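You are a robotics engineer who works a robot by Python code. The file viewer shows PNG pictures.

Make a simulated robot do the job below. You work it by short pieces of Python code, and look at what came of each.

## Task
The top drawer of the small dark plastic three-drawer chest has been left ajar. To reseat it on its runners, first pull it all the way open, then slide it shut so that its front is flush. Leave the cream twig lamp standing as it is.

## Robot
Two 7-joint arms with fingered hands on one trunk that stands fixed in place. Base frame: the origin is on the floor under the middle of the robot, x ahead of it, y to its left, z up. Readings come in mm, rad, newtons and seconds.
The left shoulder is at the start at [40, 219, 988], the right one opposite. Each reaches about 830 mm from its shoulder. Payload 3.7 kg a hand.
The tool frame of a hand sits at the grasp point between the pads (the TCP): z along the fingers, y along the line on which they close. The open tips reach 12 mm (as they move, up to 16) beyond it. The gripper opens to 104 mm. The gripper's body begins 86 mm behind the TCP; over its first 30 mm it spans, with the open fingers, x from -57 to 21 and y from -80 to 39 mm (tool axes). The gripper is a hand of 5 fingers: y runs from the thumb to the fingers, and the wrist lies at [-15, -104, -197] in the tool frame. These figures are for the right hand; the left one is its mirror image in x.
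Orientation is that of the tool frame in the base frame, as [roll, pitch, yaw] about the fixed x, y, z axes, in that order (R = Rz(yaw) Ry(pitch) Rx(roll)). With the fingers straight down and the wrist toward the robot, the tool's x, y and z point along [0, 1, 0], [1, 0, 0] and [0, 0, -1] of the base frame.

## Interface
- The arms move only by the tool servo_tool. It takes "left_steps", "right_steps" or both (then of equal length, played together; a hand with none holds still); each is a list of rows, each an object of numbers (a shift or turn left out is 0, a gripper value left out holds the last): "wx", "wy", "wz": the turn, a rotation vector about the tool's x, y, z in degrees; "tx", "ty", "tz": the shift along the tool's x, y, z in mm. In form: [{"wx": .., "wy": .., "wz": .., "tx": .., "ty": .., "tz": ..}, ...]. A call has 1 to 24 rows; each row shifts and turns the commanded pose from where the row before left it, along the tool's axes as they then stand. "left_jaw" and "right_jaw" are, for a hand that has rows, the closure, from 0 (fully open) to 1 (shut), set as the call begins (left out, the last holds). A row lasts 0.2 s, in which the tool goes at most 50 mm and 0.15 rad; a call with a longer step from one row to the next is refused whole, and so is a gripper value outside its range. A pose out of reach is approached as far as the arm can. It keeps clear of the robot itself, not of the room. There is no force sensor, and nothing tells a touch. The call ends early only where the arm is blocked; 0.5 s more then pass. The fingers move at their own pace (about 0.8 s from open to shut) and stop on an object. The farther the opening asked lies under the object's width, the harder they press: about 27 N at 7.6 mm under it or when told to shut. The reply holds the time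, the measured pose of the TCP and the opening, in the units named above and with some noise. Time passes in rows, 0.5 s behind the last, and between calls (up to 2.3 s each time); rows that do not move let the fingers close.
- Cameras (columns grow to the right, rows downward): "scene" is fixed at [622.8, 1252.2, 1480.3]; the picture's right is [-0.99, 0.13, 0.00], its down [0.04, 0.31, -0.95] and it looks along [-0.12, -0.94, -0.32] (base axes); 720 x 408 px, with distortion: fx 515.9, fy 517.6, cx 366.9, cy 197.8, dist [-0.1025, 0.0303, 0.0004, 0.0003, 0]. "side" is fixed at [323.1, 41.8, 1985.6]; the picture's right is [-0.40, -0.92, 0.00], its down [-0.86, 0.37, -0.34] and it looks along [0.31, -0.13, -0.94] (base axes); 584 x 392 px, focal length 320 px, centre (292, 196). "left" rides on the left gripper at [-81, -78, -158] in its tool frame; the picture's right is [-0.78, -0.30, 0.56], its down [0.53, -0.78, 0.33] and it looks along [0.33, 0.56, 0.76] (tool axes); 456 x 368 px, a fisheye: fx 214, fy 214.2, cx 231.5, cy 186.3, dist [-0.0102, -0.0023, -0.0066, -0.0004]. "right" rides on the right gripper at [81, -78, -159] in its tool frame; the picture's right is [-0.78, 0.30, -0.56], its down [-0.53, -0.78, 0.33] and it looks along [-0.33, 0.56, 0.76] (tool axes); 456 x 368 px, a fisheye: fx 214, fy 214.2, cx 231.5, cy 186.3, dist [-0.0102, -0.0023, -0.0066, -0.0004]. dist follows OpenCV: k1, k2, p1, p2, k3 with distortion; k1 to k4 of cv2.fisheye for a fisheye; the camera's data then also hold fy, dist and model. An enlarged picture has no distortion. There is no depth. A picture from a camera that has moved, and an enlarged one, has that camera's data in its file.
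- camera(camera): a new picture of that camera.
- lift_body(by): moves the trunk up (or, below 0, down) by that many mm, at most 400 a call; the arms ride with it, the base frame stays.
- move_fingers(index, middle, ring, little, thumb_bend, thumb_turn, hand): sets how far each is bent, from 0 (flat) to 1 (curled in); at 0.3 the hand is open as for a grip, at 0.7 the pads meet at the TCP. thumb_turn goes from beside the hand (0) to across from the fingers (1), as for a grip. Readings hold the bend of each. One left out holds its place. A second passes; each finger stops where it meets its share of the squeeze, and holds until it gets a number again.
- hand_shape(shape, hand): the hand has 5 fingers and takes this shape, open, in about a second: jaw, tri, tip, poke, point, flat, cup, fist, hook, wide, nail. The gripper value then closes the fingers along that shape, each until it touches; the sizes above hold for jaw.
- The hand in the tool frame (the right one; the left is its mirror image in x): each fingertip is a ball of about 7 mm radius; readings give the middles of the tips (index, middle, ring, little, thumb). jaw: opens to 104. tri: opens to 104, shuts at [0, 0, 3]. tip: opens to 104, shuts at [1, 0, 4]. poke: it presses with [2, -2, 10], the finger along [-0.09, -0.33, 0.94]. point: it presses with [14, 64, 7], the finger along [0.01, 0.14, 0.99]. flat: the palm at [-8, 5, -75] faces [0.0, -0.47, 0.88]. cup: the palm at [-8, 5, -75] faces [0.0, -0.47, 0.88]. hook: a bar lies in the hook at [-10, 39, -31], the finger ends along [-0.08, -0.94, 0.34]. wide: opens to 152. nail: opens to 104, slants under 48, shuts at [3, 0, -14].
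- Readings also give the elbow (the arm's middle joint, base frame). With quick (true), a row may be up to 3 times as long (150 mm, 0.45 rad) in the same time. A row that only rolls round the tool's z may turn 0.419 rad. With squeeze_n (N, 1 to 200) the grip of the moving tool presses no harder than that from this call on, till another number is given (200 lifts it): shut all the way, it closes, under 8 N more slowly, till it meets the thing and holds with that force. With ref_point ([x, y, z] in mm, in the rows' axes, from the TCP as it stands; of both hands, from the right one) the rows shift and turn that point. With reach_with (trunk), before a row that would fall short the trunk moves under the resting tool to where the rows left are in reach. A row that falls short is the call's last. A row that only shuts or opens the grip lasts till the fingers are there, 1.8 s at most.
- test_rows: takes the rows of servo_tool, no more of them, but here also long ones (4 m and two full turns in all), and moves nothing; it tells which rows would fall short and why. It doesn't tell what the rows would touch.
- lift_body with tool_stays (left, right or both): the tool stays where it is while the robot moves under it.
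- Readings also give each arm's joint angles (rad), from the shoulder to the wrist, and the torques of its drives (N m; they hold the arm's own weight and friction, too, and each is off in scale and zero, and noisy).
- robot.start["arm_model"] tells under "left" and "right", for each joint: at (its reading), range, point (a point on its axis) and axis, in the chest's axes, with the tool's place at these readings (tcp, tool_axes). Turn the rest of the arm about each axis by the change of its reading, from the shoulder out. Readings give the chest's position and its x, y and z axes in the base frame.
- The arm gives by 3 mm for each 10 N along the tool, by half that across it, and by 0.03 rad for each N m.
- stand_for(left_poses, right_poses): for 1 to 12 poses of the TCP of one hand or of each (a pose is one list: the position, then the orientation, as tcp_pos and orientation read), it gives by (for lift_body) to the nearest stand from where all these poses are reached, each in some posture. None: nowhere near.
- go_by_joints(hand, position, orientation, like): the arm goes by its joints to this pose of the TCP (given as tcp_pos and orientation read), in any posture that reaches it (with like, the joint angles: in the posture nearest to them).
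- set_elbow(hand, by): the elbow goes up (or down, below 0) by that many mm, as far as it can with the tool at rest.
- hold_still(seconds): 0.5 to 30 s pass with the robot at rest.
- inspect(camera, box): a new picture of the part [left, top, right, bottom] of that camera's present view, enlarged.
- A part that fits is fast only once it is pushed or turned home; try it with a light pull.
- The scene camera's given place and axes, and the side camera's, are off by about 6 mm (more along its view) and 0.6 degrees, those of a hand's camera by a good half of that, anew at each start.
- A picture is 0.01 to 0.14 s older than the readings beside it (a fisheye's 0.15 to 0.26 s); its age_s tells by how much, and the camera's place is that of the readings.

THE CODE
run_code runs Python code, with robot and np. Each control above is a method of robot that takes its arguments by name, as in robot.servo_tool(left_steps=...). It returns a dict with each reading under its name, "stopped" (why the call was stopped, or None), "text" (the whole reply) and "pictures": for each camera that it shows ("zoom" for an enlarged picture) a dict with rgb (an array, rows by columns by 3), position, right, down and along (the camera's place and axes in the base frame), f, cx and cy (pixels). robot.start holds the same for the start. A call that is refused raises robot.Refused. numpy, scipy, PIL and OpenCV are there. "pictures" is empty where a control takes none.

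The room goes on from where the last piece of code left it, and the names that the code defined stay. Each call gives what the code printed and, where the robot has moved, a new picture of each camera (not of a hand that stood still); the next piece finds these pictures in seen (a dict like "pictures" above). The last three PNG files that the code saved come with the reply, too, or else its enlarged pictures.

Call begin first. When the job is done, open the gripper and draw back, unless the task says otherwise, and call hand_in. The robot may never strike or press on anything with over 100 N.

Request:
begin()

```text
The code runs in /workdir/runs/start0.
time_s: 0.0
left_tcp_pos: [561.3, 179.5, 811.9]
left_orientation: [-3.14, -0.001, 1.571]
left_width: 103.8
left_shape: jaw
left_bend: [0.3, 0.3, 0.3, 0.3, 0.3, 0.97]
left_fingertips: [[-6.0, 57.3, 2.6], [11.0, 58.8, 3.6], [28.0, 60.0, -0.1], [43.2, 57.6, -19.3], [-0.6, -57.8, 2.1]]
left_joint angles: [0.888, 0.382, -0.456, 1.775, 0.459, -1.81, 0.511]
left_joint torques: [15.26, 1.55, 4.39, 4.1, -0.18, 0.69, -0.21]
left_elbow: [281.1, 326.2, 812.4]
right_tcp_pos: [533.5, -252.0, 817.3]
right_orientation: [-3.141, 0.0, 1.571]
right_width: 103.9
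right_shape: jaw
right_bend: [0.3, 0.3, 0.3, 0.3, 0.3, 0.97]
right_fingertips: [[6.1, 57.6, 3.0], [-11.0, 59.2, 4.1], [-28.1, 59.4, -0.1], [-43.0, 57.8, -19.0], [-0.3, -59.7, 2.1]]
right_joint angles: [1.262, 0.958, -1.079, 1.885, -2.154, 1.415, -2.304]
right_joint torques: [13.48, 1.95, 6.77, 1.83, -0.53, -0.57, 0.11]
right_elbow: [228.2, -471.7, 939.1]
trunk travel left (down, up): [-225.0, 246.0]
chest position: [1.8, -1.0, 987.5]
chest axes: [[1.0, 0.0, -0.0018], [0.0, 1.0, 0.0006], [0.0018, -0.0006, 1.0]]
at 0 s; pictures: scene, right, left, side
```

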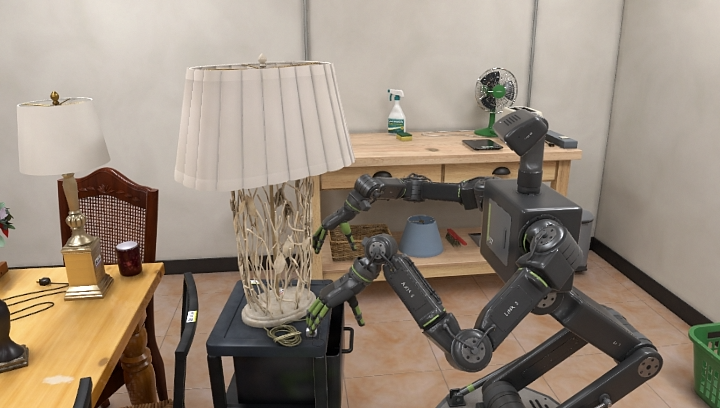

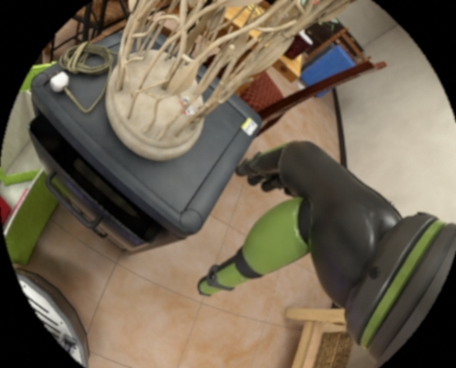

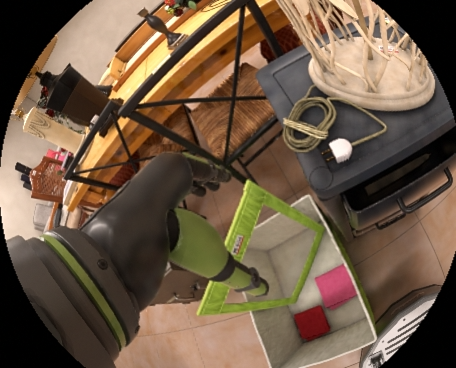

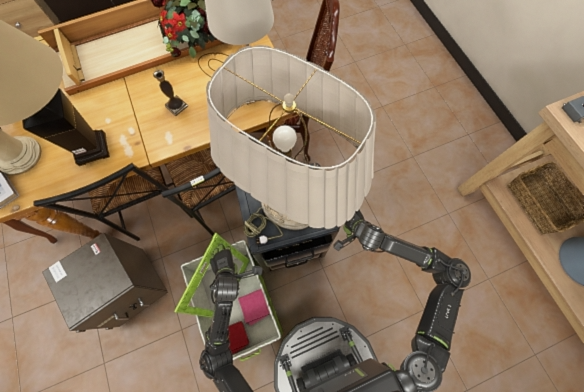

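```python
import json
print(robot.start.keys())
for k,v in robot.start['pictures'].items():
    print(k,{a:(b if a!='rgb' else b.shape) for a,b in v.items()})
print(robot.start['arm_model'])
z1=robot.inspect(camera='scene',box=[190,250,390,408])
z2=robot.inspect(camera='side',box=[230,190,360,290])
z3=robot.inspect(camera='right',box=[10,90,210,270])
```

```text
dict_keys(['stopped', 'text', 'time_s', 'left_tcp_pos', 'left_orientation', 'left_width', 'left_shape', 'left_bend', 'left_fingertips', 'left_joint angles', 'left_joint torques', 'left_elbow', 'right_tcp_pos', 'right_orientation', 'right_width', 'right_shape', 'right_bend', 'right_fingertips', 'right_joint angles', 'right_joint torques', 'right_elbow', 'trunk travel left (down, up)', 'chest position', 'chest axes', 'pictures', 'arm_model'])
scene {'position': array([ 622.8, 1252.2, 1480.3]), 'right': array([-0.9913,  0.1316,  0.    ]), 'down': array([ 0.0416,  0.3132, -0.9488]), 'along': array([-0.1249, -0.9405, -0.3159]), 'f': 515.9, 'cx': 366.9, 'cy': 197.8, 'fy': 517.6, 'dist': array([-0.1025,  0.0303,  0.0004,  0.0003,  0.    ]), 'model': 'radial', 'age_s': 0.02, 'rgb': (408, 720, 3)}
right {'position': array([ 455. , -171.6,  975.5]), 'right': array([ 0.296 , -0.7767,  0.5559]), 'down': array([-0.7779, -0.5338, -0.3316]), 'along': array([ 0.5543, -0.3343, -0.7622]), 'f': 214.0, 'cx': 231.5, 'cy': 186.3, 'fy': 214.2, 'dist': array([-0.0102, -0.0023, -0.0066, -0.0004]), 'model': 'fisheye', 'age_s': 0.234, 'rgb': (368, 456, 3)}
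left {'position': array([484. ,  96.9, 969.7]), 'right': array([-0.296 , -0.7758, -0.5573]), 'down': array([-0.7774,  0.5347, -0.3314]), 'along': array([ 0.5551,  0.3352, -0.7613]), 'f': 214.0, 'cx': 231.5, 'cy': 186.3, 'fy': 214.2, 'dist': array([-0.0102, -0.0023, -0.0066, -0.0004]), 'model': 'fisheye', 'age_s': 0.212, 'rgb': (368, 456, 3)}
side {'position': array([ 323.1,   41.8, 1985.6]), 'right': array([-0.3957, -0.9184,  0.    ]), 'down': array([-0.864 ,  0.3723, -0.339 ]), 'along': array([ 0.3113, -0.1341, -0.9408]), 'f': 319.6, 'cx': 292.0, 'cy': 196.0, 'age_s': 0.026, 'rgb': (392, 584, 3)}
{'left': {'at': [0.88767, 0.38223, -0.45588, 1.77465, 0.45902, -1.80956, 0.51173], 'range': [[-1.15192, 2.96706], [-0.40143, 2.56563], [-2.56563, 2.56563], [0.03491, 2.51327], [-2.86234, 2.86234], [-2.00713, 2.00713], [-3.00197, 3.00197]], 'point': [[38.3, 151.3, 0.6], [38.3, 219.8, 0.5], [106.8, 255.2, -55.1], [280.7, 329.8, -173.0], [347.6, 290.9, -116.5], [453.7, 196.3, 23.0], [486.8, 196.3, -20.9]], 'axis': [[0.0, -1.0, 0.0006], [0.6298, 0.0005, 0.7767], [-0.7207, -0.3726, 0.5846], [-0.0172, -0.8334, -0.5524], [-0.5328, 0.4751, -0.7003], [-0.3902, -0.8722, -0.2949], [-0.6036, 0.0004, 0.7973]], 'slides': [False, False, False, False, False, False, False], 'tcp': [558.5, 181.2, -174.1], 'tool_axes': [[-0.0003, 1.0, -0.0007], [1.0, 0.0003, 0.0022], [0.0022, -0.0007, -1.0]]}, 'right': {'at': [1.26222, 0.95836, -1.07809, 1.88478, -2.15356, 1.41511, -2.30349], 'range': [[-1.15192, 2.96706], [-0.40143, 2.56563], [-2.56563, 2.56563], [0.03491, 2.51327], [-2.86234, 2.86234], [-2.00713, 2.00713], [-3.00197, 3.00197]], 'point': [[38.3, -150.0, 0.8], [38.3, -218.5, 0.8], [90.4, -296.4, -15.7], [228.7, -467.9, -49.4], [302.4, -411.5, -25.5], [425.9, -265.3, 29.2], [459.1, -265.3, -14.6]],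 'axis': [[0.0, -1.0, 0.0006], [-0.302, -0.0006, -0.9533], [0.548, -0.8183, -0.1731], [-0.1029, -0.2713, 0.957], [0.6202, 0.7346, 0.275], [-0.5926, 0.6685, -0.4493], [0.6038, -0.0004, -0.7971]], 'slides': [False, False, False, False, False, False, False], 'tcp': [530.8, -250.4, -167.8], 'tool_axes': [[-0.0001, 1.0, -0.0006], [1.0, 0.0001, 0.0025], [0.0025, -0.0006, -1.0]]}}
at 0 s; pictures: 002_zoom.png, 003_zoom.png, 004_zoom.png
```

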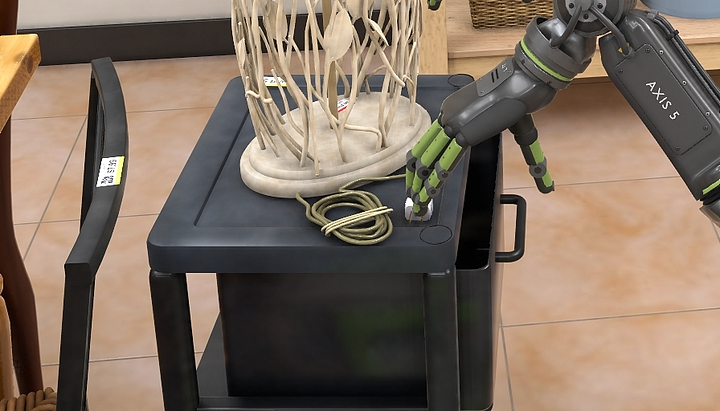

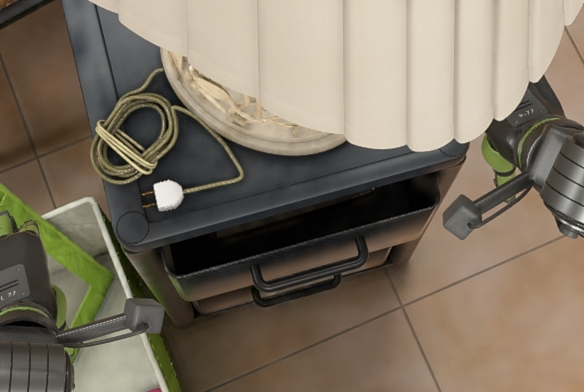

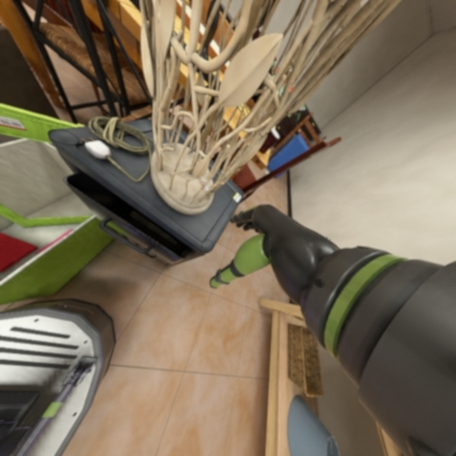

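```python
import cv2
from PIL import Image, ImageDraw
from scipy.spatial.transform import Rotation as Rot
def ray(c,u,v):
    fx=c['f']; fy=c.get('fy',fx)
    K=np.array([[fx,0,c['cx']],[0,fy,c['cy']],[0,0,1.]])
    p=np.array([[[u,v]]],float)
    m=c.get('model')
    if m=='fisheye':
        xd=(u-c['cx'])/fx; yd=(v-c['cy'])/fy
        td=np.hypot(xd,yd); t=td; k=c['dist']
        for i in range(30):
            t=td/(1+k[0]*t**2+k[1]*t**4+k[2]*t**6+k[3]*t**8)
        d=np.array([xd/td*np.sin(t),yd/td*np.sin(t),np.cos(t)])
    elif m=='radial':
        x,y=cv2.undistortPoints(p,K,np.array(c['dist']))[0,0]; d=np.array([x,y,1])
    else:
        d=np.array([(u-c['cx'])/fx,(v-c['cy'])/fy,1])
    w=d[0]*np.array(c['right'])+d[1]*np.array(c['down'])+d[2]*np.array(c['along'])
    return np.array(c['position'],float),w/np.linalg.norm(w)
def proj(c,P):
    d=np.array(P,float)-c['position']
    x,y,z=d@c['right'],d@c['down'],d@c['along']
    fx=c['f']; fy=c.get('fy',fx); m=c.get('model')
    if m=='fisheye':
        r=np.hypot(x,y); t=np.arctan2(r,z); k=c['dist']
        td=t*(1+k[0]*t**2+k[1]*t**4+k[2]*t**6+k[3]*t**8)
        a,b=x/r*td,y/r*td
    elif m=='radial':
        a,b=x/z,y/z; k=c['dist']; r2=a*a+b*b; s=1+k[0]*r2+k[1]*r2*r2+k[4]*r2**3
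        a,b=a*s+2*k[2]*a*b+k[3]*(r2+2*a*a), b*s+k[2]*(r2+2*b*b)+2*k[3]*a*b
    else: a,b=x/z,y/z
    return np.array([c['cx']+fx*a,c['cy']+fy*b])
def tri(*obs):
    A=np.zeros((3,3));b=np.zeros(3);R=[ray(*o) for o in obs]
    for p,d in R:
        M=np.eye(3)-np.outer(d,d);A+=M;b+=M@p
    X=np.linalg.solve(A,b)
    return X.round(1),[round(float(np.linalg.norm(np.cross(X-p,d))),1) for p,d in R]
def atz(c,u,v,z):
    p,d=ray(c,u,v); return (p+d*(z-p[2])/d[2]).round(1)
def zoom(cam,box):
    return robot.inspect(camera=cam,box=box)['pictures']['zoom']
def save(c,name,scale=1,crop=None):
    im=Image.fromarray(np.asarray(c['rgb']).astype(np.uint8))
    if crop: im=im.crop(crop)
    im=im.resize((int(im.width*scale),int(im.height*scale)),Image.BICUBIC); im.save(name)
Zs=zoom('scene',[290,290,380,390])
Zt=zoom('side',[250,225,345,285])
Zl=zoom('left',[340,130,456,250])
for z in (Zs,Zt,Zl): print({a:(b if a!='rgb' else b.shape) for a,b in z.items()})
save(Zs,'a.png',2);save(Zt,'b.png',2);save(Zl,'c.png',2)
```

```text
{'position': array([ 622.8, 1252.2, 1480.3]), 'right': array([-0.9913,  0.1316,  0.    ]), 'down': array([ 0.0416,  0.3132, -0.9488]), 'along': array([-0.1249, -0.9405, -0.3159]), 'f': 2071.8, 'cx': 490.2, 'cy': -370.1, 'age_s': 0.02, 'rgb': (411, 720, 3)}
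{'position': array([ 323.1,   41.8, 1985.6]), 'right': array([-0.3957, -0.9184,  0.    ]), 'down': array([-0.864 ,  0.3723, -0.339 ]), 'along': array([ 0.3113, -0.1341, -0.9408]), 'f': 1964.4, 'cx': 258.2, 'cy': -166.7, 'age_s': 0.026, 'rgb': (392, 584, 3)}
{'position': array([484. ,  96.9, 969.7]), 'right': array([-0.296 , -0.7758, -0.5573]), 'down': array([-0.7774,  0.5347, -0.3314]), 'along': array([ 0.5551,  0.3352, -0.7613]), 'f': 172.7, 'cx': 85.5, 'cy': 85.5, 'age_s': 0.212, 'rgb': (456, 456, 3)}
at 0 s; pictures: a.png, b.png, c.png
```

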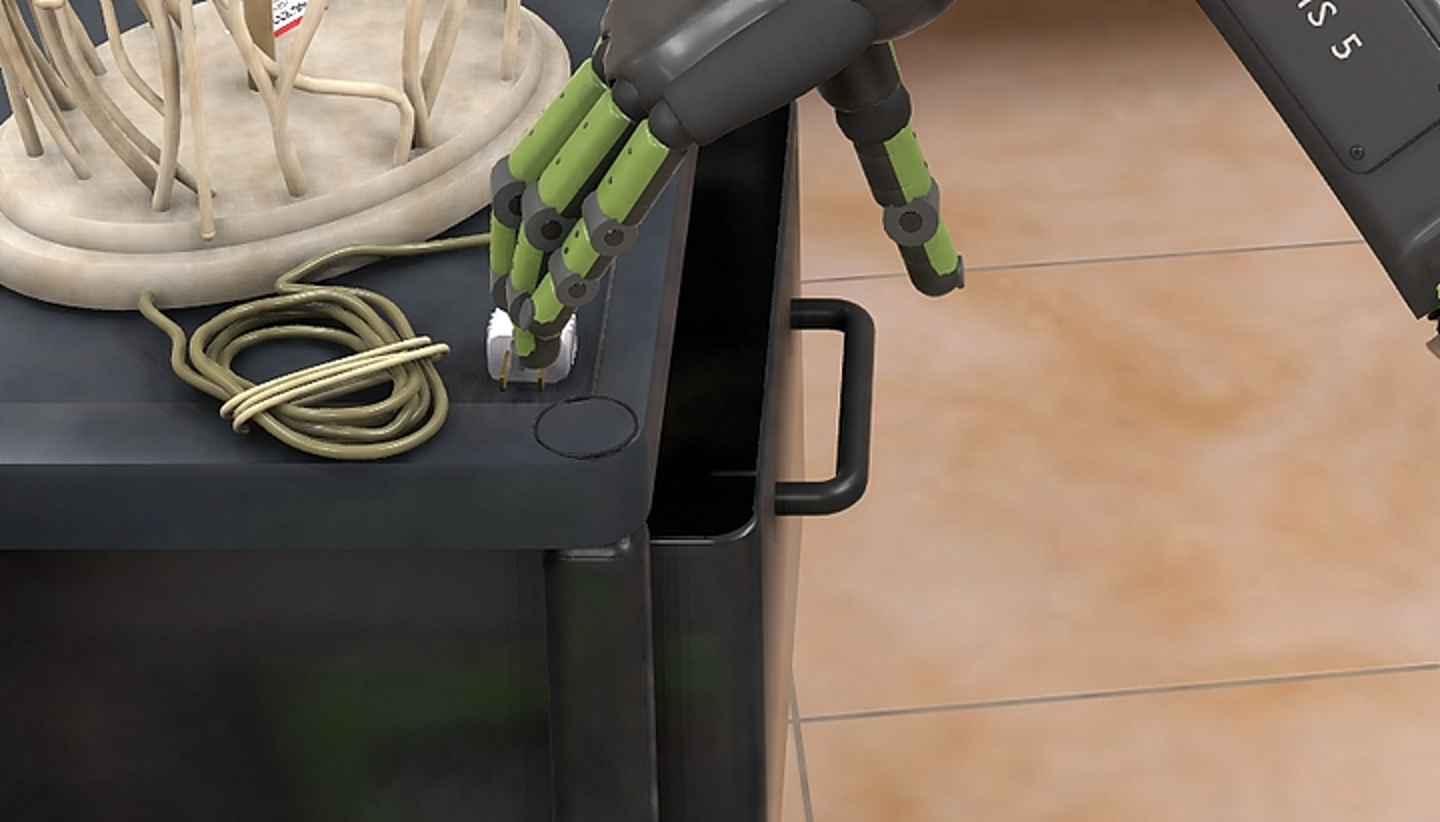

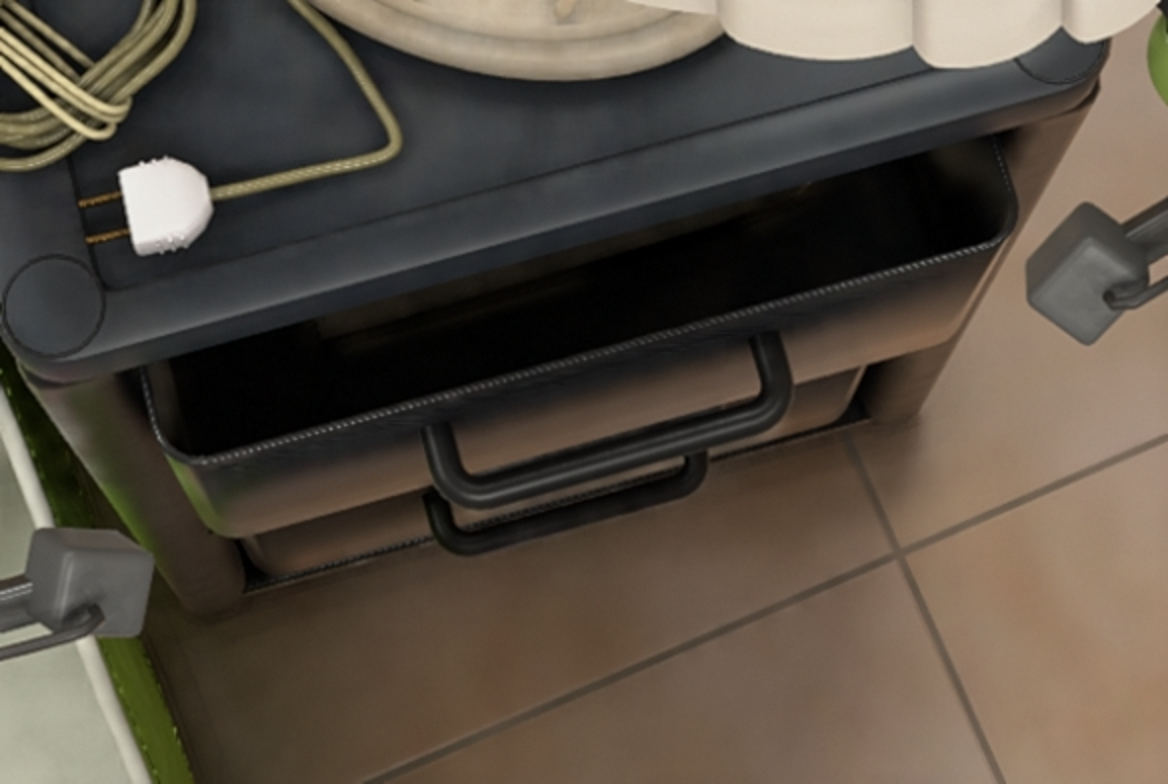

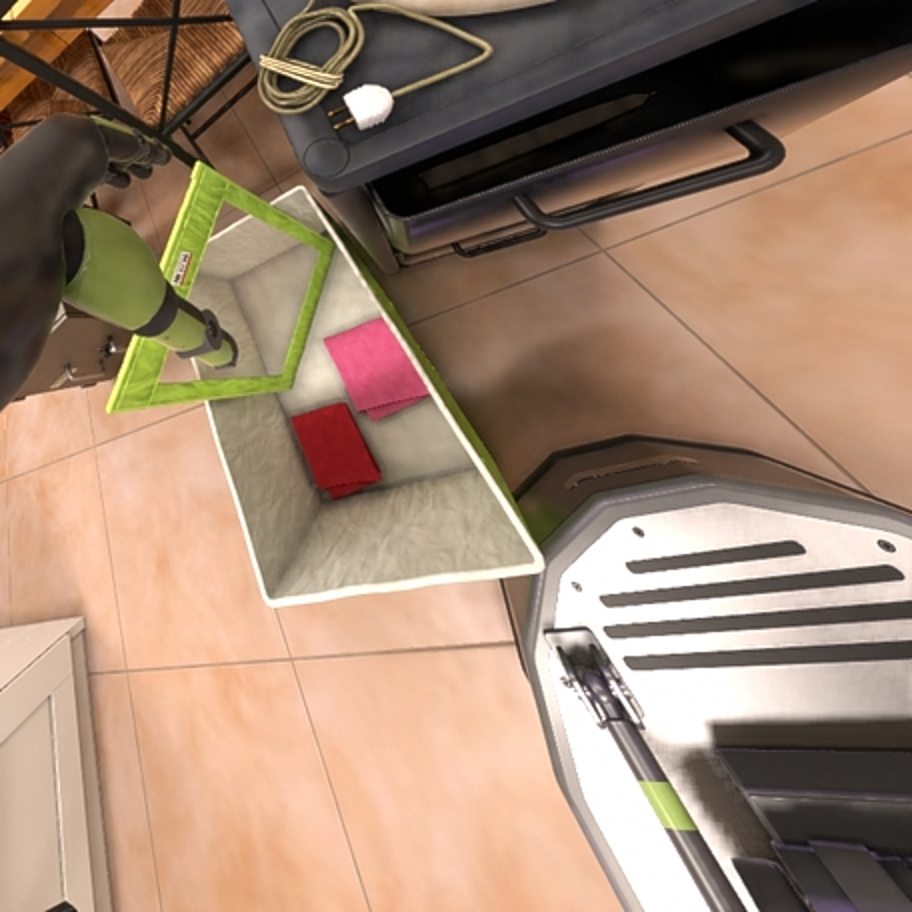

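```python
def h(c,u,v): return (c,u/2,v/2)
print('hL',tri(h(Zs,851,497),h(Zt,462,495),h(Zl,545,221)), tri(h(Zs,851,497),h(Zt,462,495)))
print('hR',tri(h(Zs,857,316),h(Zt,777,408),h(Zl,772,157)), tri(h(Zs,857,316),h(Zt,777,408)))
print('rL',tri(h(Zs,776,497),h(Zt,436,428),h(Zl,521,199)))
print('rR',tri(h(Zs,792,314),h(Zt,765,337),h(Zl,738,128)))
print('circ',tri(h(Zs,586,427),h(Zt,54,305),h(Zl,326,157)))
print('drawer corner L',tri(h(Zs,748,535),h(Zt,190,458),h(Zl,403,217)))
print('drawer corner R',tri(h(Zs,797,103),h(Zt,1008,235)))
S1=z1['pictures']['zoom']; T1=z2['pictures']['zoom']
print('circ R', tri((S1,461,80),h(Zt,1060,50)))
for p in [(435,235),(461,80),(148,240),(237,77)]: print(p,atz(S1,*p,690))
```

```text
hL (array([509. , -17. , 588.7]), [7.8, 0.4, 8.0]) (array([505.1, -16.6, 588. ]), [3.9, 3.9])
hR (array([ 493.2, -131.4,  589.2]), [6.1, 0.6, 6.7]) (array([ 489.9, -131.1,  588.7]), [2.8, 2.8])
rL (array([533.3, -17.1, 590.5]), [5.1, 1.0, 4.5])
rR (array([ 517.3, -137.4,  588.1]), [5.5, 0.9, 5.4])
circ (array([602.8,  87.7, 698.1]), [5.9, 2.0, 4.3])
drawer corner L (array([550.1,  65.3, 635.2]), [6.2, 0.8, 5.5])
drawer corner R (array([ 505.9, -224.5,  629.9]), [4.6, 4.6])
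circ R (array([ 551.3, -256.8,  691.7]), [0.6, 0.6])
(435, 235) [598.2  80.7 690. ]
(461, 80) [ 550.6 -259.7  690. ]
(148, 240) [893.3  50.4 690. ]
(237, 77) [ 838.6 -306.3  690. ]
at 0 s; pictures: none, as the robot has not moved
```

```python
sc=robot.start['pictures']['scene']; sd=robot.start['pictures']['side']
print('finial',tri((sc,262,58),(sd,289,100)))
for p in [(176,180),(355,160),(240,191),(300,180)]:
    o,d=ray(sc,*p); print(p,[ (o+d*(y-o[1])/d[1]).round() for y in (100,-100,-300)])
for p in [(330,228),(270,207),(212,150),(372,180),(355,215)]:
    print(p,atz(sd,*p,1060))
yaw=np.radians(-8.4)
ein=np.array([np.cos(yaw),np.sin(yaw),0]); ew=np.array([-np.sin(yaw),np.cos(yaw),0]); ez=np.array([0,0,1.])
def Rg(a,dy=0):
    a=np.radians(a)
    M=np.array([[0,1,0],[np.sin(a),0,np.cos(a)],[np.cos(a),0,-np.sin(a)]]).T
    return Rot.from_euler('z',yaw+np.radians(dy)).as_matrix()@M
def rpy(R): return Rot.from_matrix(R).as_euler('xyz')
H=np.array([499,-74,589.])
# drawer's back edge on its left side plane
P0=np.array([550,70,635.])
for p in [(218,275),(228,395),(489,268),(489,405)]:
    o,d=ray(S1,*p); t=((P0-o)@ew)/(d@ew); X=o+t*d; print(p,X.round(),((X-H)@ein).round())
for a in (30,45,60,75,90):
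    poses=[list(H+s*ein+10*ew)+list(rpy(Rg(a))) for s in (50,0,-80,-160,-220,-260)]
    r=robot.stand_for(right_poses=poses); print(a,'R',r['text'])
    r=robot.stand_for(left_poses=poses); print(a,'L',r['text'])
```

```text
finial (array([ 714. , -120.9, 1408.6]), [3.5, 3.5])
(176, 180) [array([ 906.,  100., 1155.]), array([ 955., -100., 1098.]), array([1004., -300., 1042.])]
(355, 160) [array([ 498.,  100., 1186.]), array([ 476., -100., 1135.]), array([ 454., -300., 1084.])]
(240, 191) [array([ 764.,  100., 1123.]), array([ 789., -100., 1061.]), array([ 813., -300.,  998.])]
(300, 180) [array([ 626.,  100., 1143.]), array([ 626., -100., 1085.]), array([ 627., -300., 1026.])]
(330, 228) [ 491.9 -153.8 1060. ]
(270, 207) [ 623.2  -14.6 1060. ]
(212, 150) [ 877.9   85.6 1060. ]
(372, 180) [ 579.1 -341.6 1060. ]
(355, 215) [ 498.3 -240.4 1060. ]
(218, 275) [830.  29. 626.] 313.0
(228, 395) [832.  28. 469.] 315.0
(489, 268) [542.  71. 638.] 21.0
(489, 405) [545.  71. 459.] 24.0
30 R by: -100.0
30 L by: -100.0
45 R by: 0.0
45 L by: 0.0
60 R by: 0.0
60 L by: 0.0
75 R by: 0.0
75 L by: 0.0
90 R by: 0.0
90 L by: -100.0
at 0 s; pictures: scene, side
```

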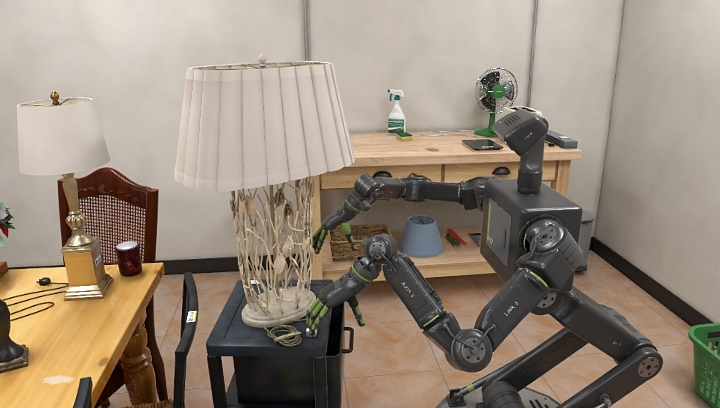

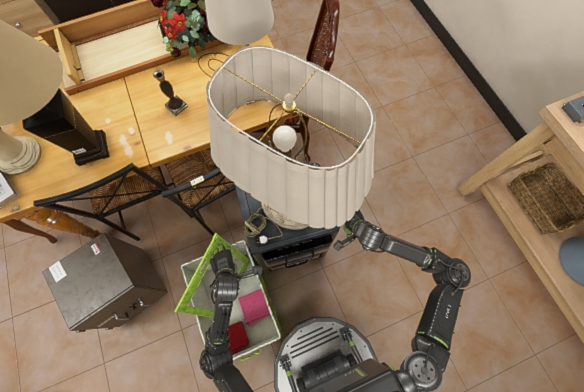

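```python
last={'r':robot.start}
def pose(hand,r=None):
    r=r or last['r']
    return np.array(r[hand+'_tcp_pos'],float),Rot.from_euler('xyz',r[hand+'_orientation']).as_matrix()
def mkrows(p0,R0,wps,step=30,rstep=0.1):
    rows=[];p,R=p0.copy(),R0.copy()
    for p1,R1 in wps:
        p1=np.array(p1,float); R1=R if R1 is None else R1
        rv=Rot.from_matrix(R.T@R1).as_rotvec()
        n=max(1,int(np.ceil(np.linalg.norm(p1-p)/step)),int(np.ceil(np.linalg.norm(rv)/rstep)))
        dp=(p1-p)/n; dR=Rot.from_rotvec(rv/n).as_matrix()
        for i in range(n):
            t=R.T@dp; w=np.degrees(rv/n)
            rows.append(dict(tx=float(t[0]),ty=float(t[1]),tz=float(t[2]),wx=float(w[0]),wy=float(w[1]),wz=float(w[2])))
            R=R@dR
        p=p1;R=R1
    return rows
def show(r,hand):
    print('t',r['time_s'],'stopped',r['stopped'],'pos',r[hand+'_tcp_pos'],'ori',r[hand+'_orientation'],'w',r[hand+'_width'],'elbow',r[hand+'_elbow'])
    print('   q',r[hand+'_joint angles'],'tau',r[hand+'_joint torques'],'chest',r['chest position'])
def move(hand,wps,step=30,rstep=0.1,jaw=None,quiet=False,**kw):
    p,R=pose(hand); rows=mkrows(p,R,wps,step,rstep)
    for i in range(0,len(rows),24):
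        a={hand+'_steps':rows[i:i+24]}
        if jaw is not None: a[hand+'_jaw']=jaw
        r=robot.servo_tool(**a,**kw); last['r']=r
        if not quiet: show(r,hand)
        if r['stopped']: print(r['text']); break
    return r
p,R=pose('right')
for a in (45,55,65,75):
    rows=mkrows(p,R,[([430,-230,800],None),(H-70*ein+10*ew+70*ez,Rg(a)),(H+10*ew,None)]+[(H+10*ew+s*ein,None) for s in (-50,-100,-150,-180,-210,-240,-270,-150,0,45)],step=400,rstep=3)
    print(a,robot.test_rows(right_steps=rows)['text'])
```

```text
45 right hand would fall short: row 2, 3, 4, 5, 6, 7, 8, 9, 10, 11, 12, 13 (row 2: joint 3, 5, 6 at its end (1 is at the shoulder); short by 14.0 mm and 0.052 rad; another posture of the arm reaches the last pose; with reach_with the robot looks for a place from which the rows are in reach)
right fingertips at the last pose, as now bent (base frame): [[588.0, -70.0, 629.0], [587.0, -87.0, 629.0], [582.0, -103.0, 632.0], [565.0, -116.0, 644.0], [505.0, -64.0, 547.0]]
55 right hand would fall short: row 3, 4, 6, 7, 8, 9, 10, 11, 12, 13 (row 3: joint 3, 5 at its end (1 is at the shoulder); short by 26.0 mm and 0.017 rad; another posture of the arm reaches the last pose; with reach_with the robot looks for a place from which the rows are in reach)
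right fingertips at the last pose, as now bent (base frame): [[594.0, -71.0, 621.0], [593.0, -88.0, 621.0], [588.0, -104.0, 624.0], [573.0, -117.0, 638.0], [498.0, -63.0, 554.0]]
65 right hand would fall short: row 8, 9, 10, 11 (row 8: joint 3, 6 at its end (1 is at the shoulder); short by 11.0 mm and 0.0 rad; another posture of the arm reaches the last pose; with reach_with the robot looks for a place from which the rows are in reach)
right fingertips at the last pose, as now bent (base frame): [[599.0, -72.0, 612.0], [597.0, -89.0, 611.0], [593.0, -105.0, 615.0], [581.0, -119.0, 631.0], [492.0, -62.0, 563.0]]
75 every row is in reach
right fingertips at the last pose, as now bent (base frame): [[601.0, -72.0, 602.0], [600.0, -89.0, 601.0], [597.0, -106.0, 605.0], [588.0, -119.0, 623.0], [488.0, -61.0, 573.0]]
at 0 s; pictures: scene, side
```

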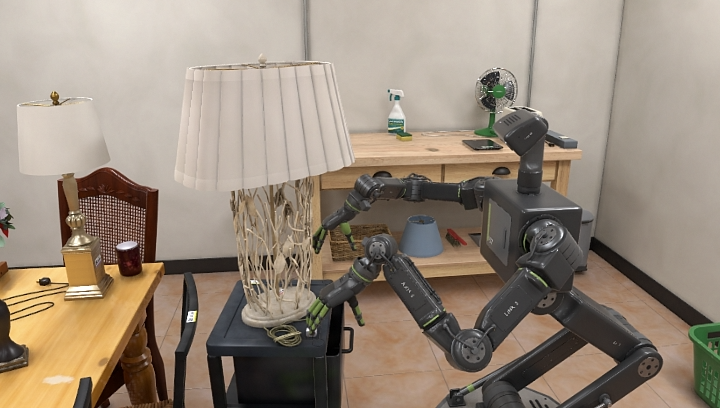

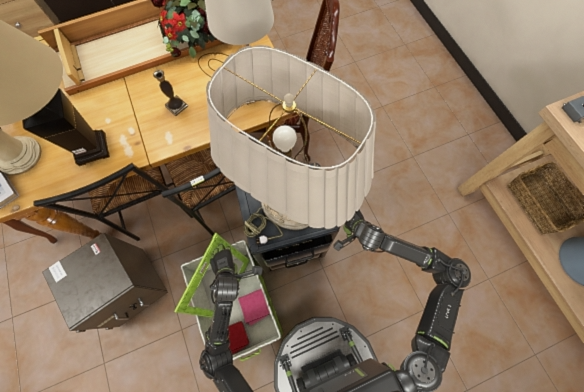

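```python
p,R=pose('left')
for a in (45,55,65,75):
    rows=mkrows(p,R,[([430,150,800],None),(H-70*ein-10*ew+70*ez,Rg(a)),(H-10*ew,None)]+[(H-10*ew+s*ein,None) for s in (-50,-100,-150,-180,-210,-240,-270,-150,0,45)],step=400,rstep=3)
    print(a,robot.test_rows(left_steps=rows)['text'].split('\n')[0])
AM=robot.start['arm_model']
def fk(hand,q,chest=None,full=False):
    m=AM[hand]; Rr=np.eye(3); t=np.zeros(3); pts=[];axs=[]
    for i in range(7):
        a=np.array(m['axis'][i]);a=a/np.linalg.norm(a);c=np.array(m['point'][i])
        pts.append(Rr@c+t);axs.append(Rr@a)
        Ri=Rot.from_rotvec(a*(q[i]-m['at'][i])).as_matrix()
        t=Rr@(c-Ri@c)+t; Rr=Rr@Ri
    C=np.array(chest if chest is not None else last['r']['chest position']); A=np.array(last['r']['chest axes']).T
    P=C+A@(Rr@np.array(m['tcp'])+t); Rt=A@Rr@np.array(m['tool_axes']).T
    if full: return P,Rt,np.array([C+A@x for x in pts]),np.array([A@x for x in axs])
    return P,Rt
print(fk('right',robot.start['right_joint angles']))
from scipy.optimize import least_squares
def ik(hand,P,R,q0,chest=None,w=0.02):
    rg=np.array(AM[hand]['range']); mid=rg.mean(1); half=(rg[:,1]-rg[:,0])/2
    def f(q):
        p,r=fk(hand,q,chest)
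        return np.r_[(p-P)/10,Rot.from_matrix(r@R.T).as_rotvec()*20,w*10*((q-mid)/half)**3]
    s=least_squares(f,np.clip(q0,rg[:,0]+1e-3,rg[:,1]-1e-3),bounds=(rg[:,0],rg[:,1]))
    return s.x,np.linalg.norm(s.fun[:6])
for hand,q0 in (('right',[0.5,0.4,0.4,1.7,-0.4,-1.2,-0.5]),('right',[0.5,0.4,-0.4,1.7,0.4,-1.2,0.5]),('left',robot.start['left_joint angles'])):
  for a in (45,60):
    q=np.array(q0)
    for s in (45,-100,-200,-260):
        q,e=ik(hand,H+s*ein,Rg(a),q); _,_,pts,_=fk(hand,q,full=True)
        print(hand,a,s,q.round(2),round(e,2),'elbow',pts[3].round(),'wrist',pts[5].round())
```

```text
45 every row is in reach
55 every row is in reach
65 every row is in reach
75 every row is in reach
(array([ 532.18472824, -251.12386438,  818.17893243]), array([[-1.14974698e-03,  1.00000407e+00,  1.92572658e-04],
       [ 9.99999277e-01,  1.14734651e-03, -9.25691082e-04],
       [-9.25660300e-04,  1.91569528e-04, -1.00000466e+00]]))
right 45 45 [ 0.28  0.25 -0.92  1.53 -1.08 -1.01  1.56] 0.0 elbow [ 137. -282.  692.] wrist [330. -64. 655.]
right 45 -100 [-0.09  0.26 -0.96  1.83 -1.35 -1.13  1.52] 0.0 elbow [  24. -286.  678.] wrist [187. -43. 655.]
right 45 -200 [-0.29  0.28 -1.09  1.9  -1.57 -1.25  1.58] 0.0 elbow [ -40. -290.  689.] wrist [ 88. -28. 655.]
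right 45 -260 [-0.39  0.29 -1.18  1.9  -1.7  -1.34  1.63] 0.0 elbow [ -71. -292.  699.] wrist [ 29. -20. 655.]
right 60 45 [ 0.35  0.26 -0.89  1.63 -0.63 -1.11  1.25] 0.0 elbow [ 159. -287.  701.] wrist [354. -68. 708.]
right 60 -100 [-0.07  0.23 -0.88  1.97 -0.95 -1.19  1.19] 0.0 elbow [  32. -277.  676.] wrist [211. -47. 708.]
right 60 -200 [-0.3   0.25 -1.01  2.08 -1.22 -1.25  1.27] 0.0 elbow [ -42. -281.  687.] wrist [112. -32. 708.]
right 60 -260 [-0.41  0.27 -1.12  2.09 -1.39 -1.31  1.35] 0.0 elbow [ -77. -286.  700.] wrist [ 53. -23. 708.]
right 45 45 [ 0.28  0.25 -0.92  1.53 -1.08 -1.01  1.56] 0.0 elbow [ 137. -282.  692.] wrist [330. -64. 655.]
right 45 -100 [-0.09  0.26 -0.96  1.83 -1.35 -1.13  1.52] 0.0 elbow [  24. -286.  678.] wrist [187. -43. 655.]
right 45 -200 [-0.29  0.28 -1.09  1.9  -1.57 -1.25  1.58] 0.0 elbow [ -40. -290.  689.] wrist [ 88. -28. 655.]
right 45 -260 [-0.39  0.29 -1.18  1.9  -1.7  -1.34  1.63] 0.0 elbow [ -71. -292.  699.] wrist [ 29. -20. 655.]
right 60 45 [ 0.35  0.26 -0.89  1.63 -0.63 -1.11  1.25] 0.0 elbow [ 159. -287.  701.] wrist [354. -68. 708.]
right 60 -100 [-0.07  0.23 -0.88  1.97 -0.95 -1.19  1.19] 0.0 elbow [  32. -277.  676.] wrist [211. -47. 708.]
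right 60 -200 [-0.3   0.25 -1.01  2.08 -1.22 -1.25  1.27] 0.0 elbow [ -42. -281.  687.] wrist [112. -32. 708.]
right 60 -260 [-0.41  0.27 -1.12  2.09 -1.39 -1.31  1.35] 0.0 elbow [ -77. -286.  700.] wrist [ 53. -23. 708.]
left 45 45 [ 0.5   0.06 -1.23  1.29 -1.   -0.95  1.64] 0.0 elbow [198. 219. 712.] wrist [335. -35. 655.]
left 45 -100 [ 0.09  0.17 -1.17  1.7  -1.26 -1.03  1.49] 0.0 elbow [ 75. 256. 674.] wrist [191. -13. 655.]
left 45 -200 [-0.15  0.25 -1.23  1.84 -1.48 -1.1   1.51] 0.0 elbow [ -0. 279. 679.] wrist [ 92.   1. 655.]
left 45 -260 [-0.26  0.3  -1.31  1.88 -1.62 -1.17  1.56] 0.0 elbow [-35. 293. 688.] wrist [ 33.  10. 655.]
left 60 45 [ 0.62  0.08 -1.24  1.38 -0.52 -1.04  1.36] 0.0 elbow [229. 224. 733.] wrist [359. -38. 708.]
left 60 -100 [ 0.14  0.15 -1.12  1.82 -0.83 -1.14  1.16] 0.0 elbow [ 94. 248. 676.] wrist [215. -17. 708.]
left 60 -200 [-0.15  0.21 -1.16  1.99 -1.09 -1.14  1.16] 0.0 elbow [  0. 265. 676.] wrist [116.  -2. 708.]
left 60 -260 [-0.29  0.26 -1.23  2.05 -1.25 -1.17  1.23] 0.0 elbow [-42. 282. 688.] wrist [ 57.   6. 708.]
at 0 s; pictures: scene, side
```

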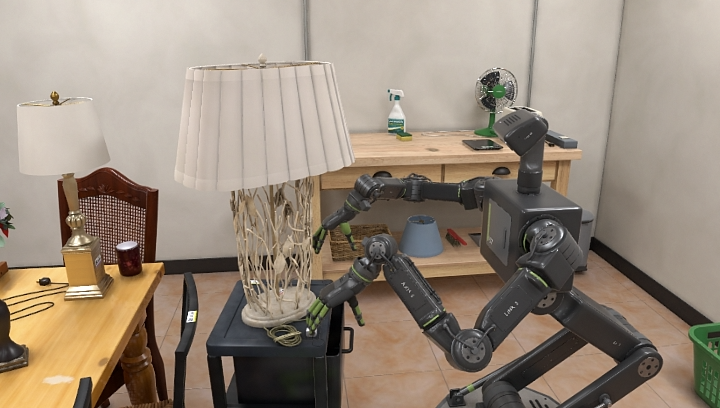

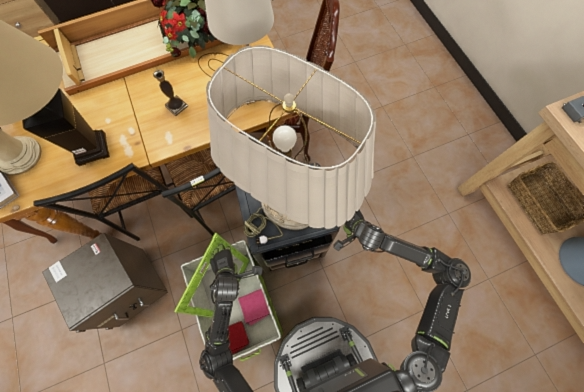

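```python
A=60
G=H-10*ew
r=move('left',[([440,160,800],None),(G-75*ein+70*ez,Rg(A))],step=25,rstep=0.08,jaw=0.72)
print(r['left_fingertips'],r['left_bend'])
```

```text
t 4.3 stopped None pos [422.9, -70.6, 661.1] ori [2.616, 0.001, 1.425] w 27.9 elbow [210.1, 261.9, 725.1]
   q [0.565, 0.192, -1.386, 1.944, -0.525, -1.494, 1.269] tau [9.54, -3.19, 4.56, 5.68, -0.94, 0.38, -0.15] chest [1.3, -0.5, 986.9]
[[-6.0, 21.9, 3.4], [10.7, 22.4, 4.2], [26.8, 22.1, -0.8], [41.5, 24.6, -11.9], [0.2, -22.4, 3.0]] [0.59, 0.59, 0.59, 0.58, 0.6, 1.0]
at 4 s; pictures: scene, left, side
```

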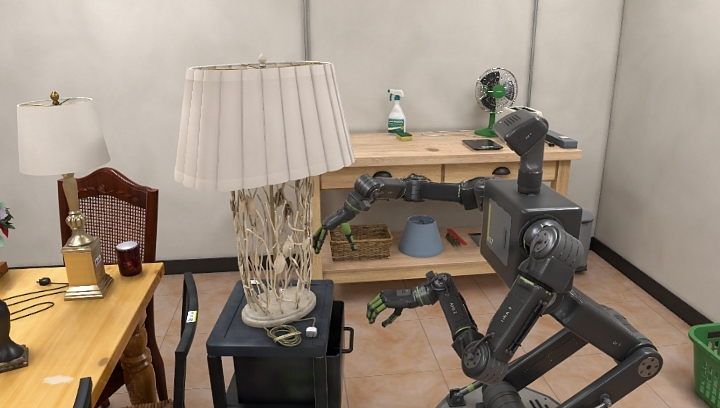

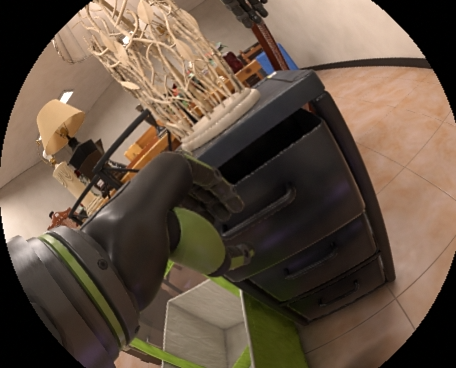

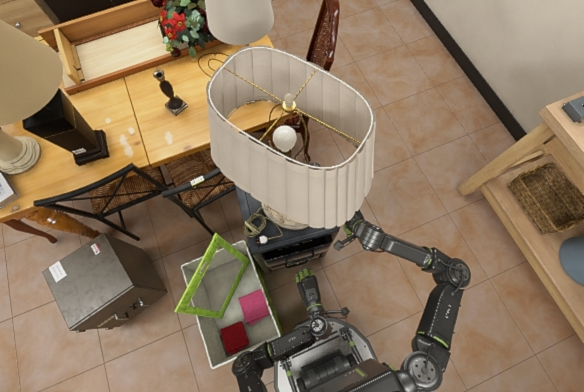

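```python
def tips(hand,r=None):
    r=r or last['r']; p,R=pose(hand,r); return np.array([p+R@np.array(t) for t in r[hand+'_fingertips']])
def overlay(c,name,pts,scale=2,gamma=1.0):
    a=(255*(np.asarray(c['rgb'])/255.)**gamma).astype(np.uint8)
    im=Image.fromarray(a); im=im.resize((int(im.width*scale),int(im.height*scale)),Image.BICUBIC); d=ImageDraw.Draw(im)
    for P in pts:
        u,v=(proj(c,P)+0.0)*scale; d.line([u-5,v,u+5,v],fill=(255,0,0)); d.line([u,v-5,u,v+5],fill=(255,0,0))
    im.save(name)
hl=np.array([507,-17,589.]);hr=np.array([491,-131,589.])
Zs2=zoom('scene',[300,280,420,370]);Zt2=zoom('side',[255,232,345,300]);Zl2=zoom('left',[200,150,330,280])
pts=list(tips('left'))+[hl,hr]
overlay(Zs2,'a.png',pts,2,0.7);overlay(Zt2,'b.png',pts,2,0.7);overlay(Zl2,'c.png',pts,2,0.6)
print(tips('left').round(1)); print({a:(b if a!='rgb' else b.shape) for a,b in Zl2.items()})
```

```text
[[442.5 -79.5 669.2]
 [445.7 -63.1 668.7]
 [445.3 -46.8 672.9]
 [444.1 -31.7 683.7]
 [405.2 -67.8 647.3]]
{'position': array([ 265.2, -129.1,  760.6]), 'right': array([-0.0892, -0.7731, -0.628 ]), 'down': array([-0.4217,  0.6005, -0.6794]), 'along': array([ 0.9023,  0.2043, -0.3796]), 'f': 654.8, 'cx': 104.0, 'cy': 121.1, 'age_s': 0.228, 'rgb': (456, 456, 3)}
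at 4 s; pictures: a.png, b.png, c.png
```

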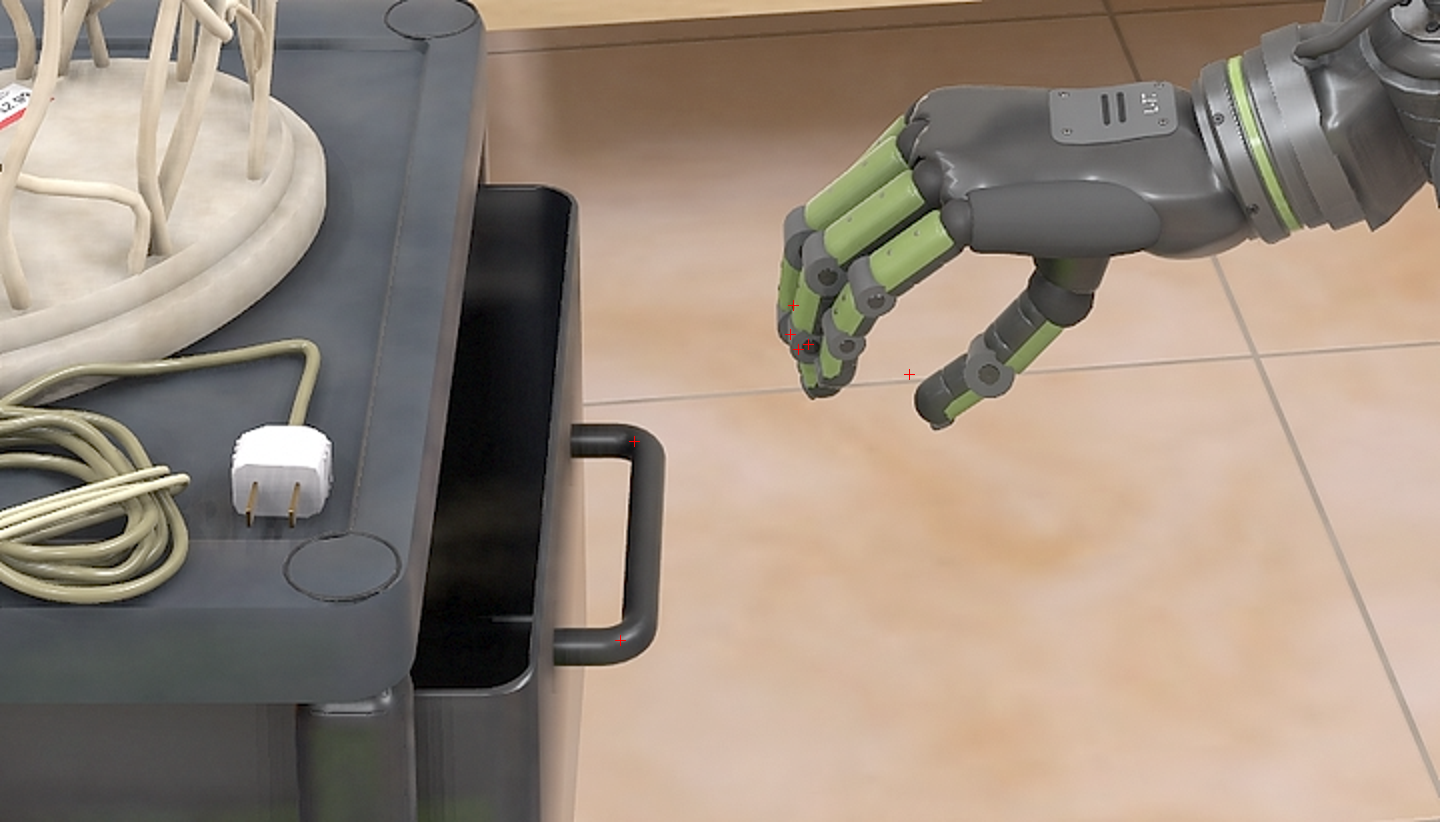

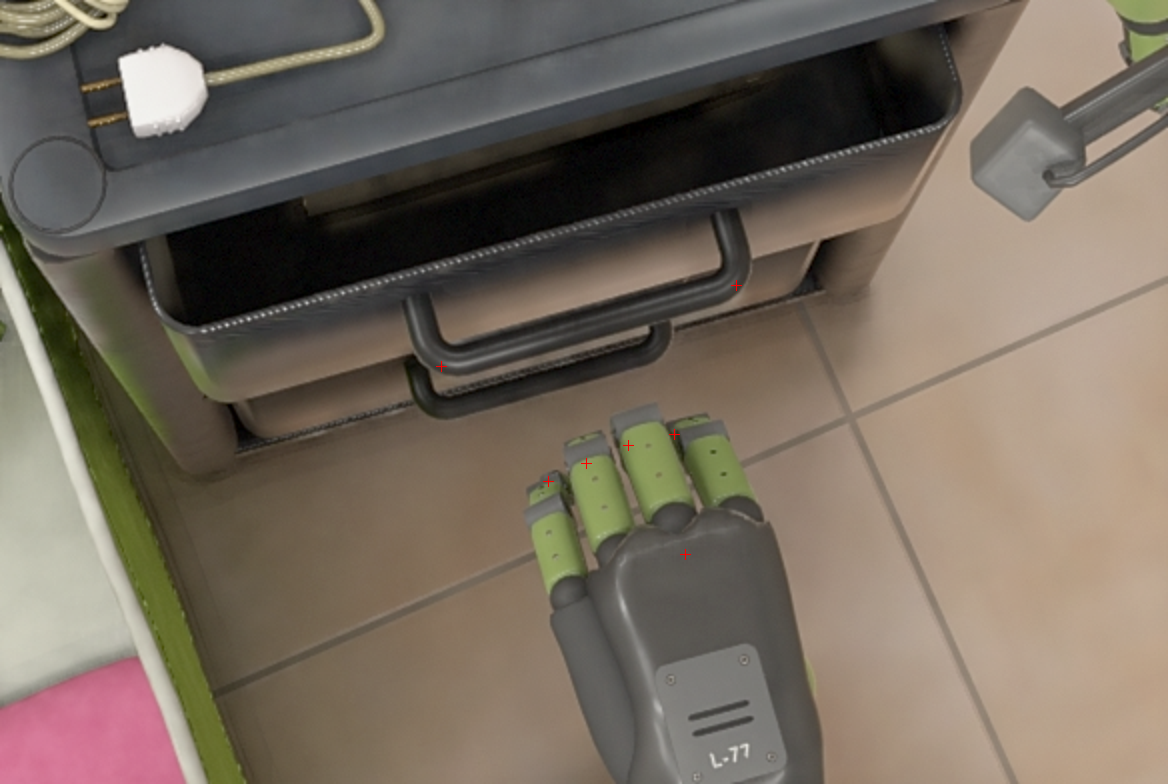

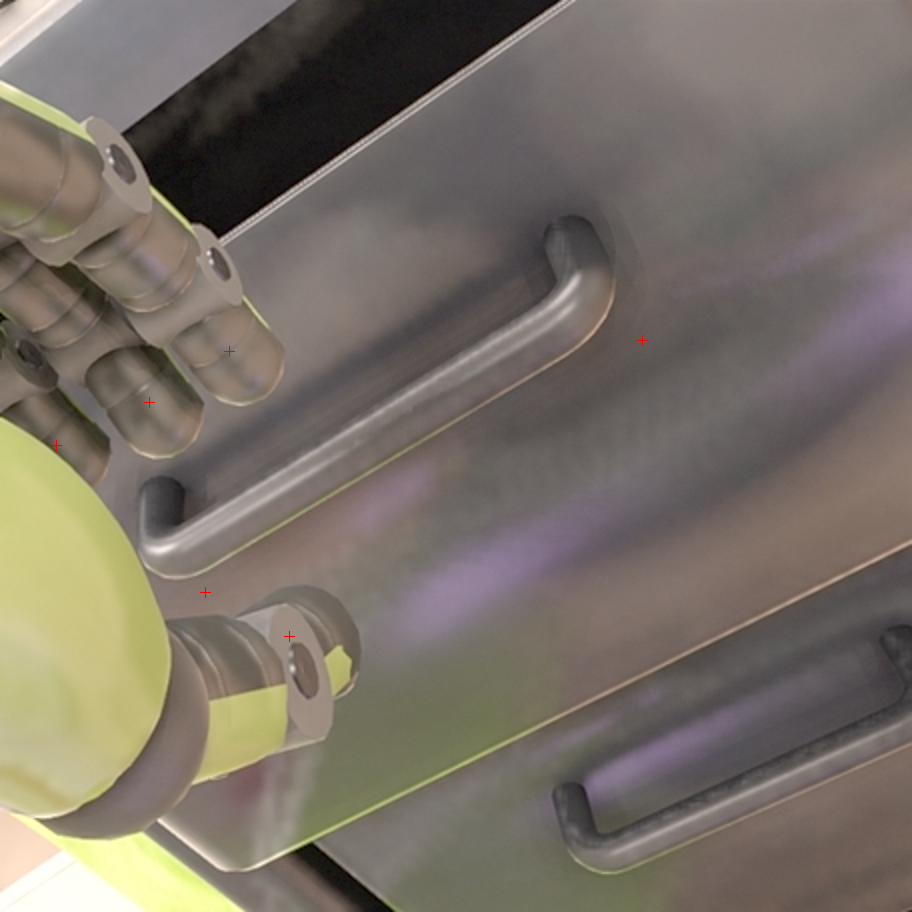

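```python
def fixcam(c,P,u,v):
    # turn the camera so that P falls on (u,v); returns the turn
    o,d=ray(c,u,v); e=np.array(P)-o; e/=np.linalg.norm(e)
    ax=np.cross(d,e); return Rot.from_rotvec(ax/np.linalg.norm(ax)*np.arcsin(np.linalg.norm(ax))).as_matrix()
def fx(c,Q):
    c=dict(c)
    for k in ('right','down','along'): c[k]=Q@np.array(c[k])
    return c
T=tips('left')
Qs=fixcam(Zs2,T[4],934/2,401/2)
Zs2c=fx(Zs2,Qs)
print(proj(Zs2c,T[3])*2,proj(Zs2c,T[2])*2)
print('R',tri(h(Zs2c,641,445),h(Zl2,585,310)),'L',tri(h(Zs2c,633,641),h(Zl2,168,552)))
print('R',tri(h(Zl,772,157),h(Zl2,585,310)),'L',tri(h(Zl,545,221),h(Zl2,168,552)))
print('R',tri(h(Zs2c,641,445),h(Zl2,585,310),h(Zl,772,157),h(Zt2,733,280)),'L',tri(h(Zs2c,633,641),h(Zl2,168,552),h(Zl,545,221),h(Zt2,440,357)))
print('rootR',tri(h(Zs2c,571,440),h(Zl2,570,238)),'rootL',tri(h(Zs2c,554,647),h(Zl2,161,495)))
print('2nd handle R', tri(h(Zt2,660,347),h(Zl2,925,715)),'L',tri(h(Zt2,432,403),h(Zl2,598,855)))
```

```text
[832.86952743 370.97920245] [822.67253307 375.78135095]
R (array([ 496.7, -126.2,  600.4]), [1.1, 1.1]) L (array([511.2, -15.6, 600.8]), [0.6, 0.6])
R (array([ 499.1, -126.3,  598.2]), [0.9, 0.9]) L (array([515.7, -14.7, 598.9]), [0.7, 0.7])
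R (array([ 496.2, -127.3,  599.8]), [1.3, 1.7, 3.4, 4.6]) L (array([512. , -15.9, 600.3]), [1.2, 0.5, 4.0, 3.3])
rootR (array([ 520.6, -132.6,  600.9]), [0.4, 0.4]) rootL (array([536. , -15. , 600.4]), [0.3, 0.3])
2nd handle R (array([ 500.8, -120.2,  432. ]), [9.8, 9.8]) L (array([521.4, -22.9, 420.3]), [9.4, 9.4])
at 4 s; pictures: none, as the robot has not moved
```

```python
p,R=pose('left')
def tool_plane(c,u,v,x):
    o,d=ray(c,u/2,v/2); o=R.T@(o-p); d=R.T@d; return (o+d*(x-o[0])/d[0]).round(1)
print('index DIP',tool_plane(Zl2,217,263,-14),'PIP',tool_plane(Zl2,119,163,-15),'tip',tool_plane(Zl2,238,360,-6),'end',tool_plane(Zl2,262,400,-6))
print('thumb IP',tool_plane(Zl2,303,670,-8))
# yaw from long edges
def ang(a,b):
    d=b-a; return np.degrees(np.arctan2(d[0],d[1])).round(2), np.linalg.norm(d).round(1)
print('side drawer rim',ang(atz(Zt2,925/2,131/2,645),atz(Zt2,210/2,330/2,645)))
print('scene circles',ang(atz(Zs2c,431/2,17/2,705),atz(Zs2c,342/2,566/2,705)))
print('left rim',ang(atz(Zl2,570/2,2/2,645),atz(Zl2,225/2,240/2,645)))
print('left bar',ang(atz(Zl2,540/2,340/2,600),atz(Zl2,220/2,533/2,600)),atz(Zl2,540/2,340/2,600),atz(Zl2,220/2,533/2,600))
print('left0 bar',ang(atz(Zl,740/2,169/2,600),atz(Zl,575/2,217/2,600)),atz(Zl,740/2,169/2,600),atz(Zl,575/2,217/2,600))
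print('scene bar',atz(Zs2c,648/2,470/2,600),atz(Zs2c,641/2,615/2,600))
print('circle', tri(h(Zs2c,342,566),h(Zl,326,157)))
S1c=fx(S1,Qs)
print('left top edge',atz(S1c,160,247,702),atz(S1c,420,246,702))
```

```text
index DIP [-14.   29.9  -7. ] PIP [-15.   38.2 -29.2] tip [-6.  21.   5.5] end [-6.  14.5  8.7]
thumb IP [ -8.  -32.4 -13. ]
side drawer rim (np.float64(7.78), np.float64(270.5))
scene circles (np.float64(7.5), np.float64(341.6))
left rim (np.float64(7.66), np.float64(90.8))
left bar (np.float64(7.35), np.float64(85.2)) [ 496.3 -114.6  600. ] [507.2 -30.1 600. ]
left0 bar (np.float64(7.56), np.float64(82.1)) [ 499.9 -111.6  600. ] [510.7 -30.2 600. ]
scene bar [ 496.2 -112.9  600. ] [506.9 -29.7 600. ]
circle (array([604.3,  87.7, 705. ]), [0.1, 0.1])
left top edge [884.1  68.7 702. ] [620.8 101.7 702. ]
at 4 s; pictures: none, as the robot has not moved
```

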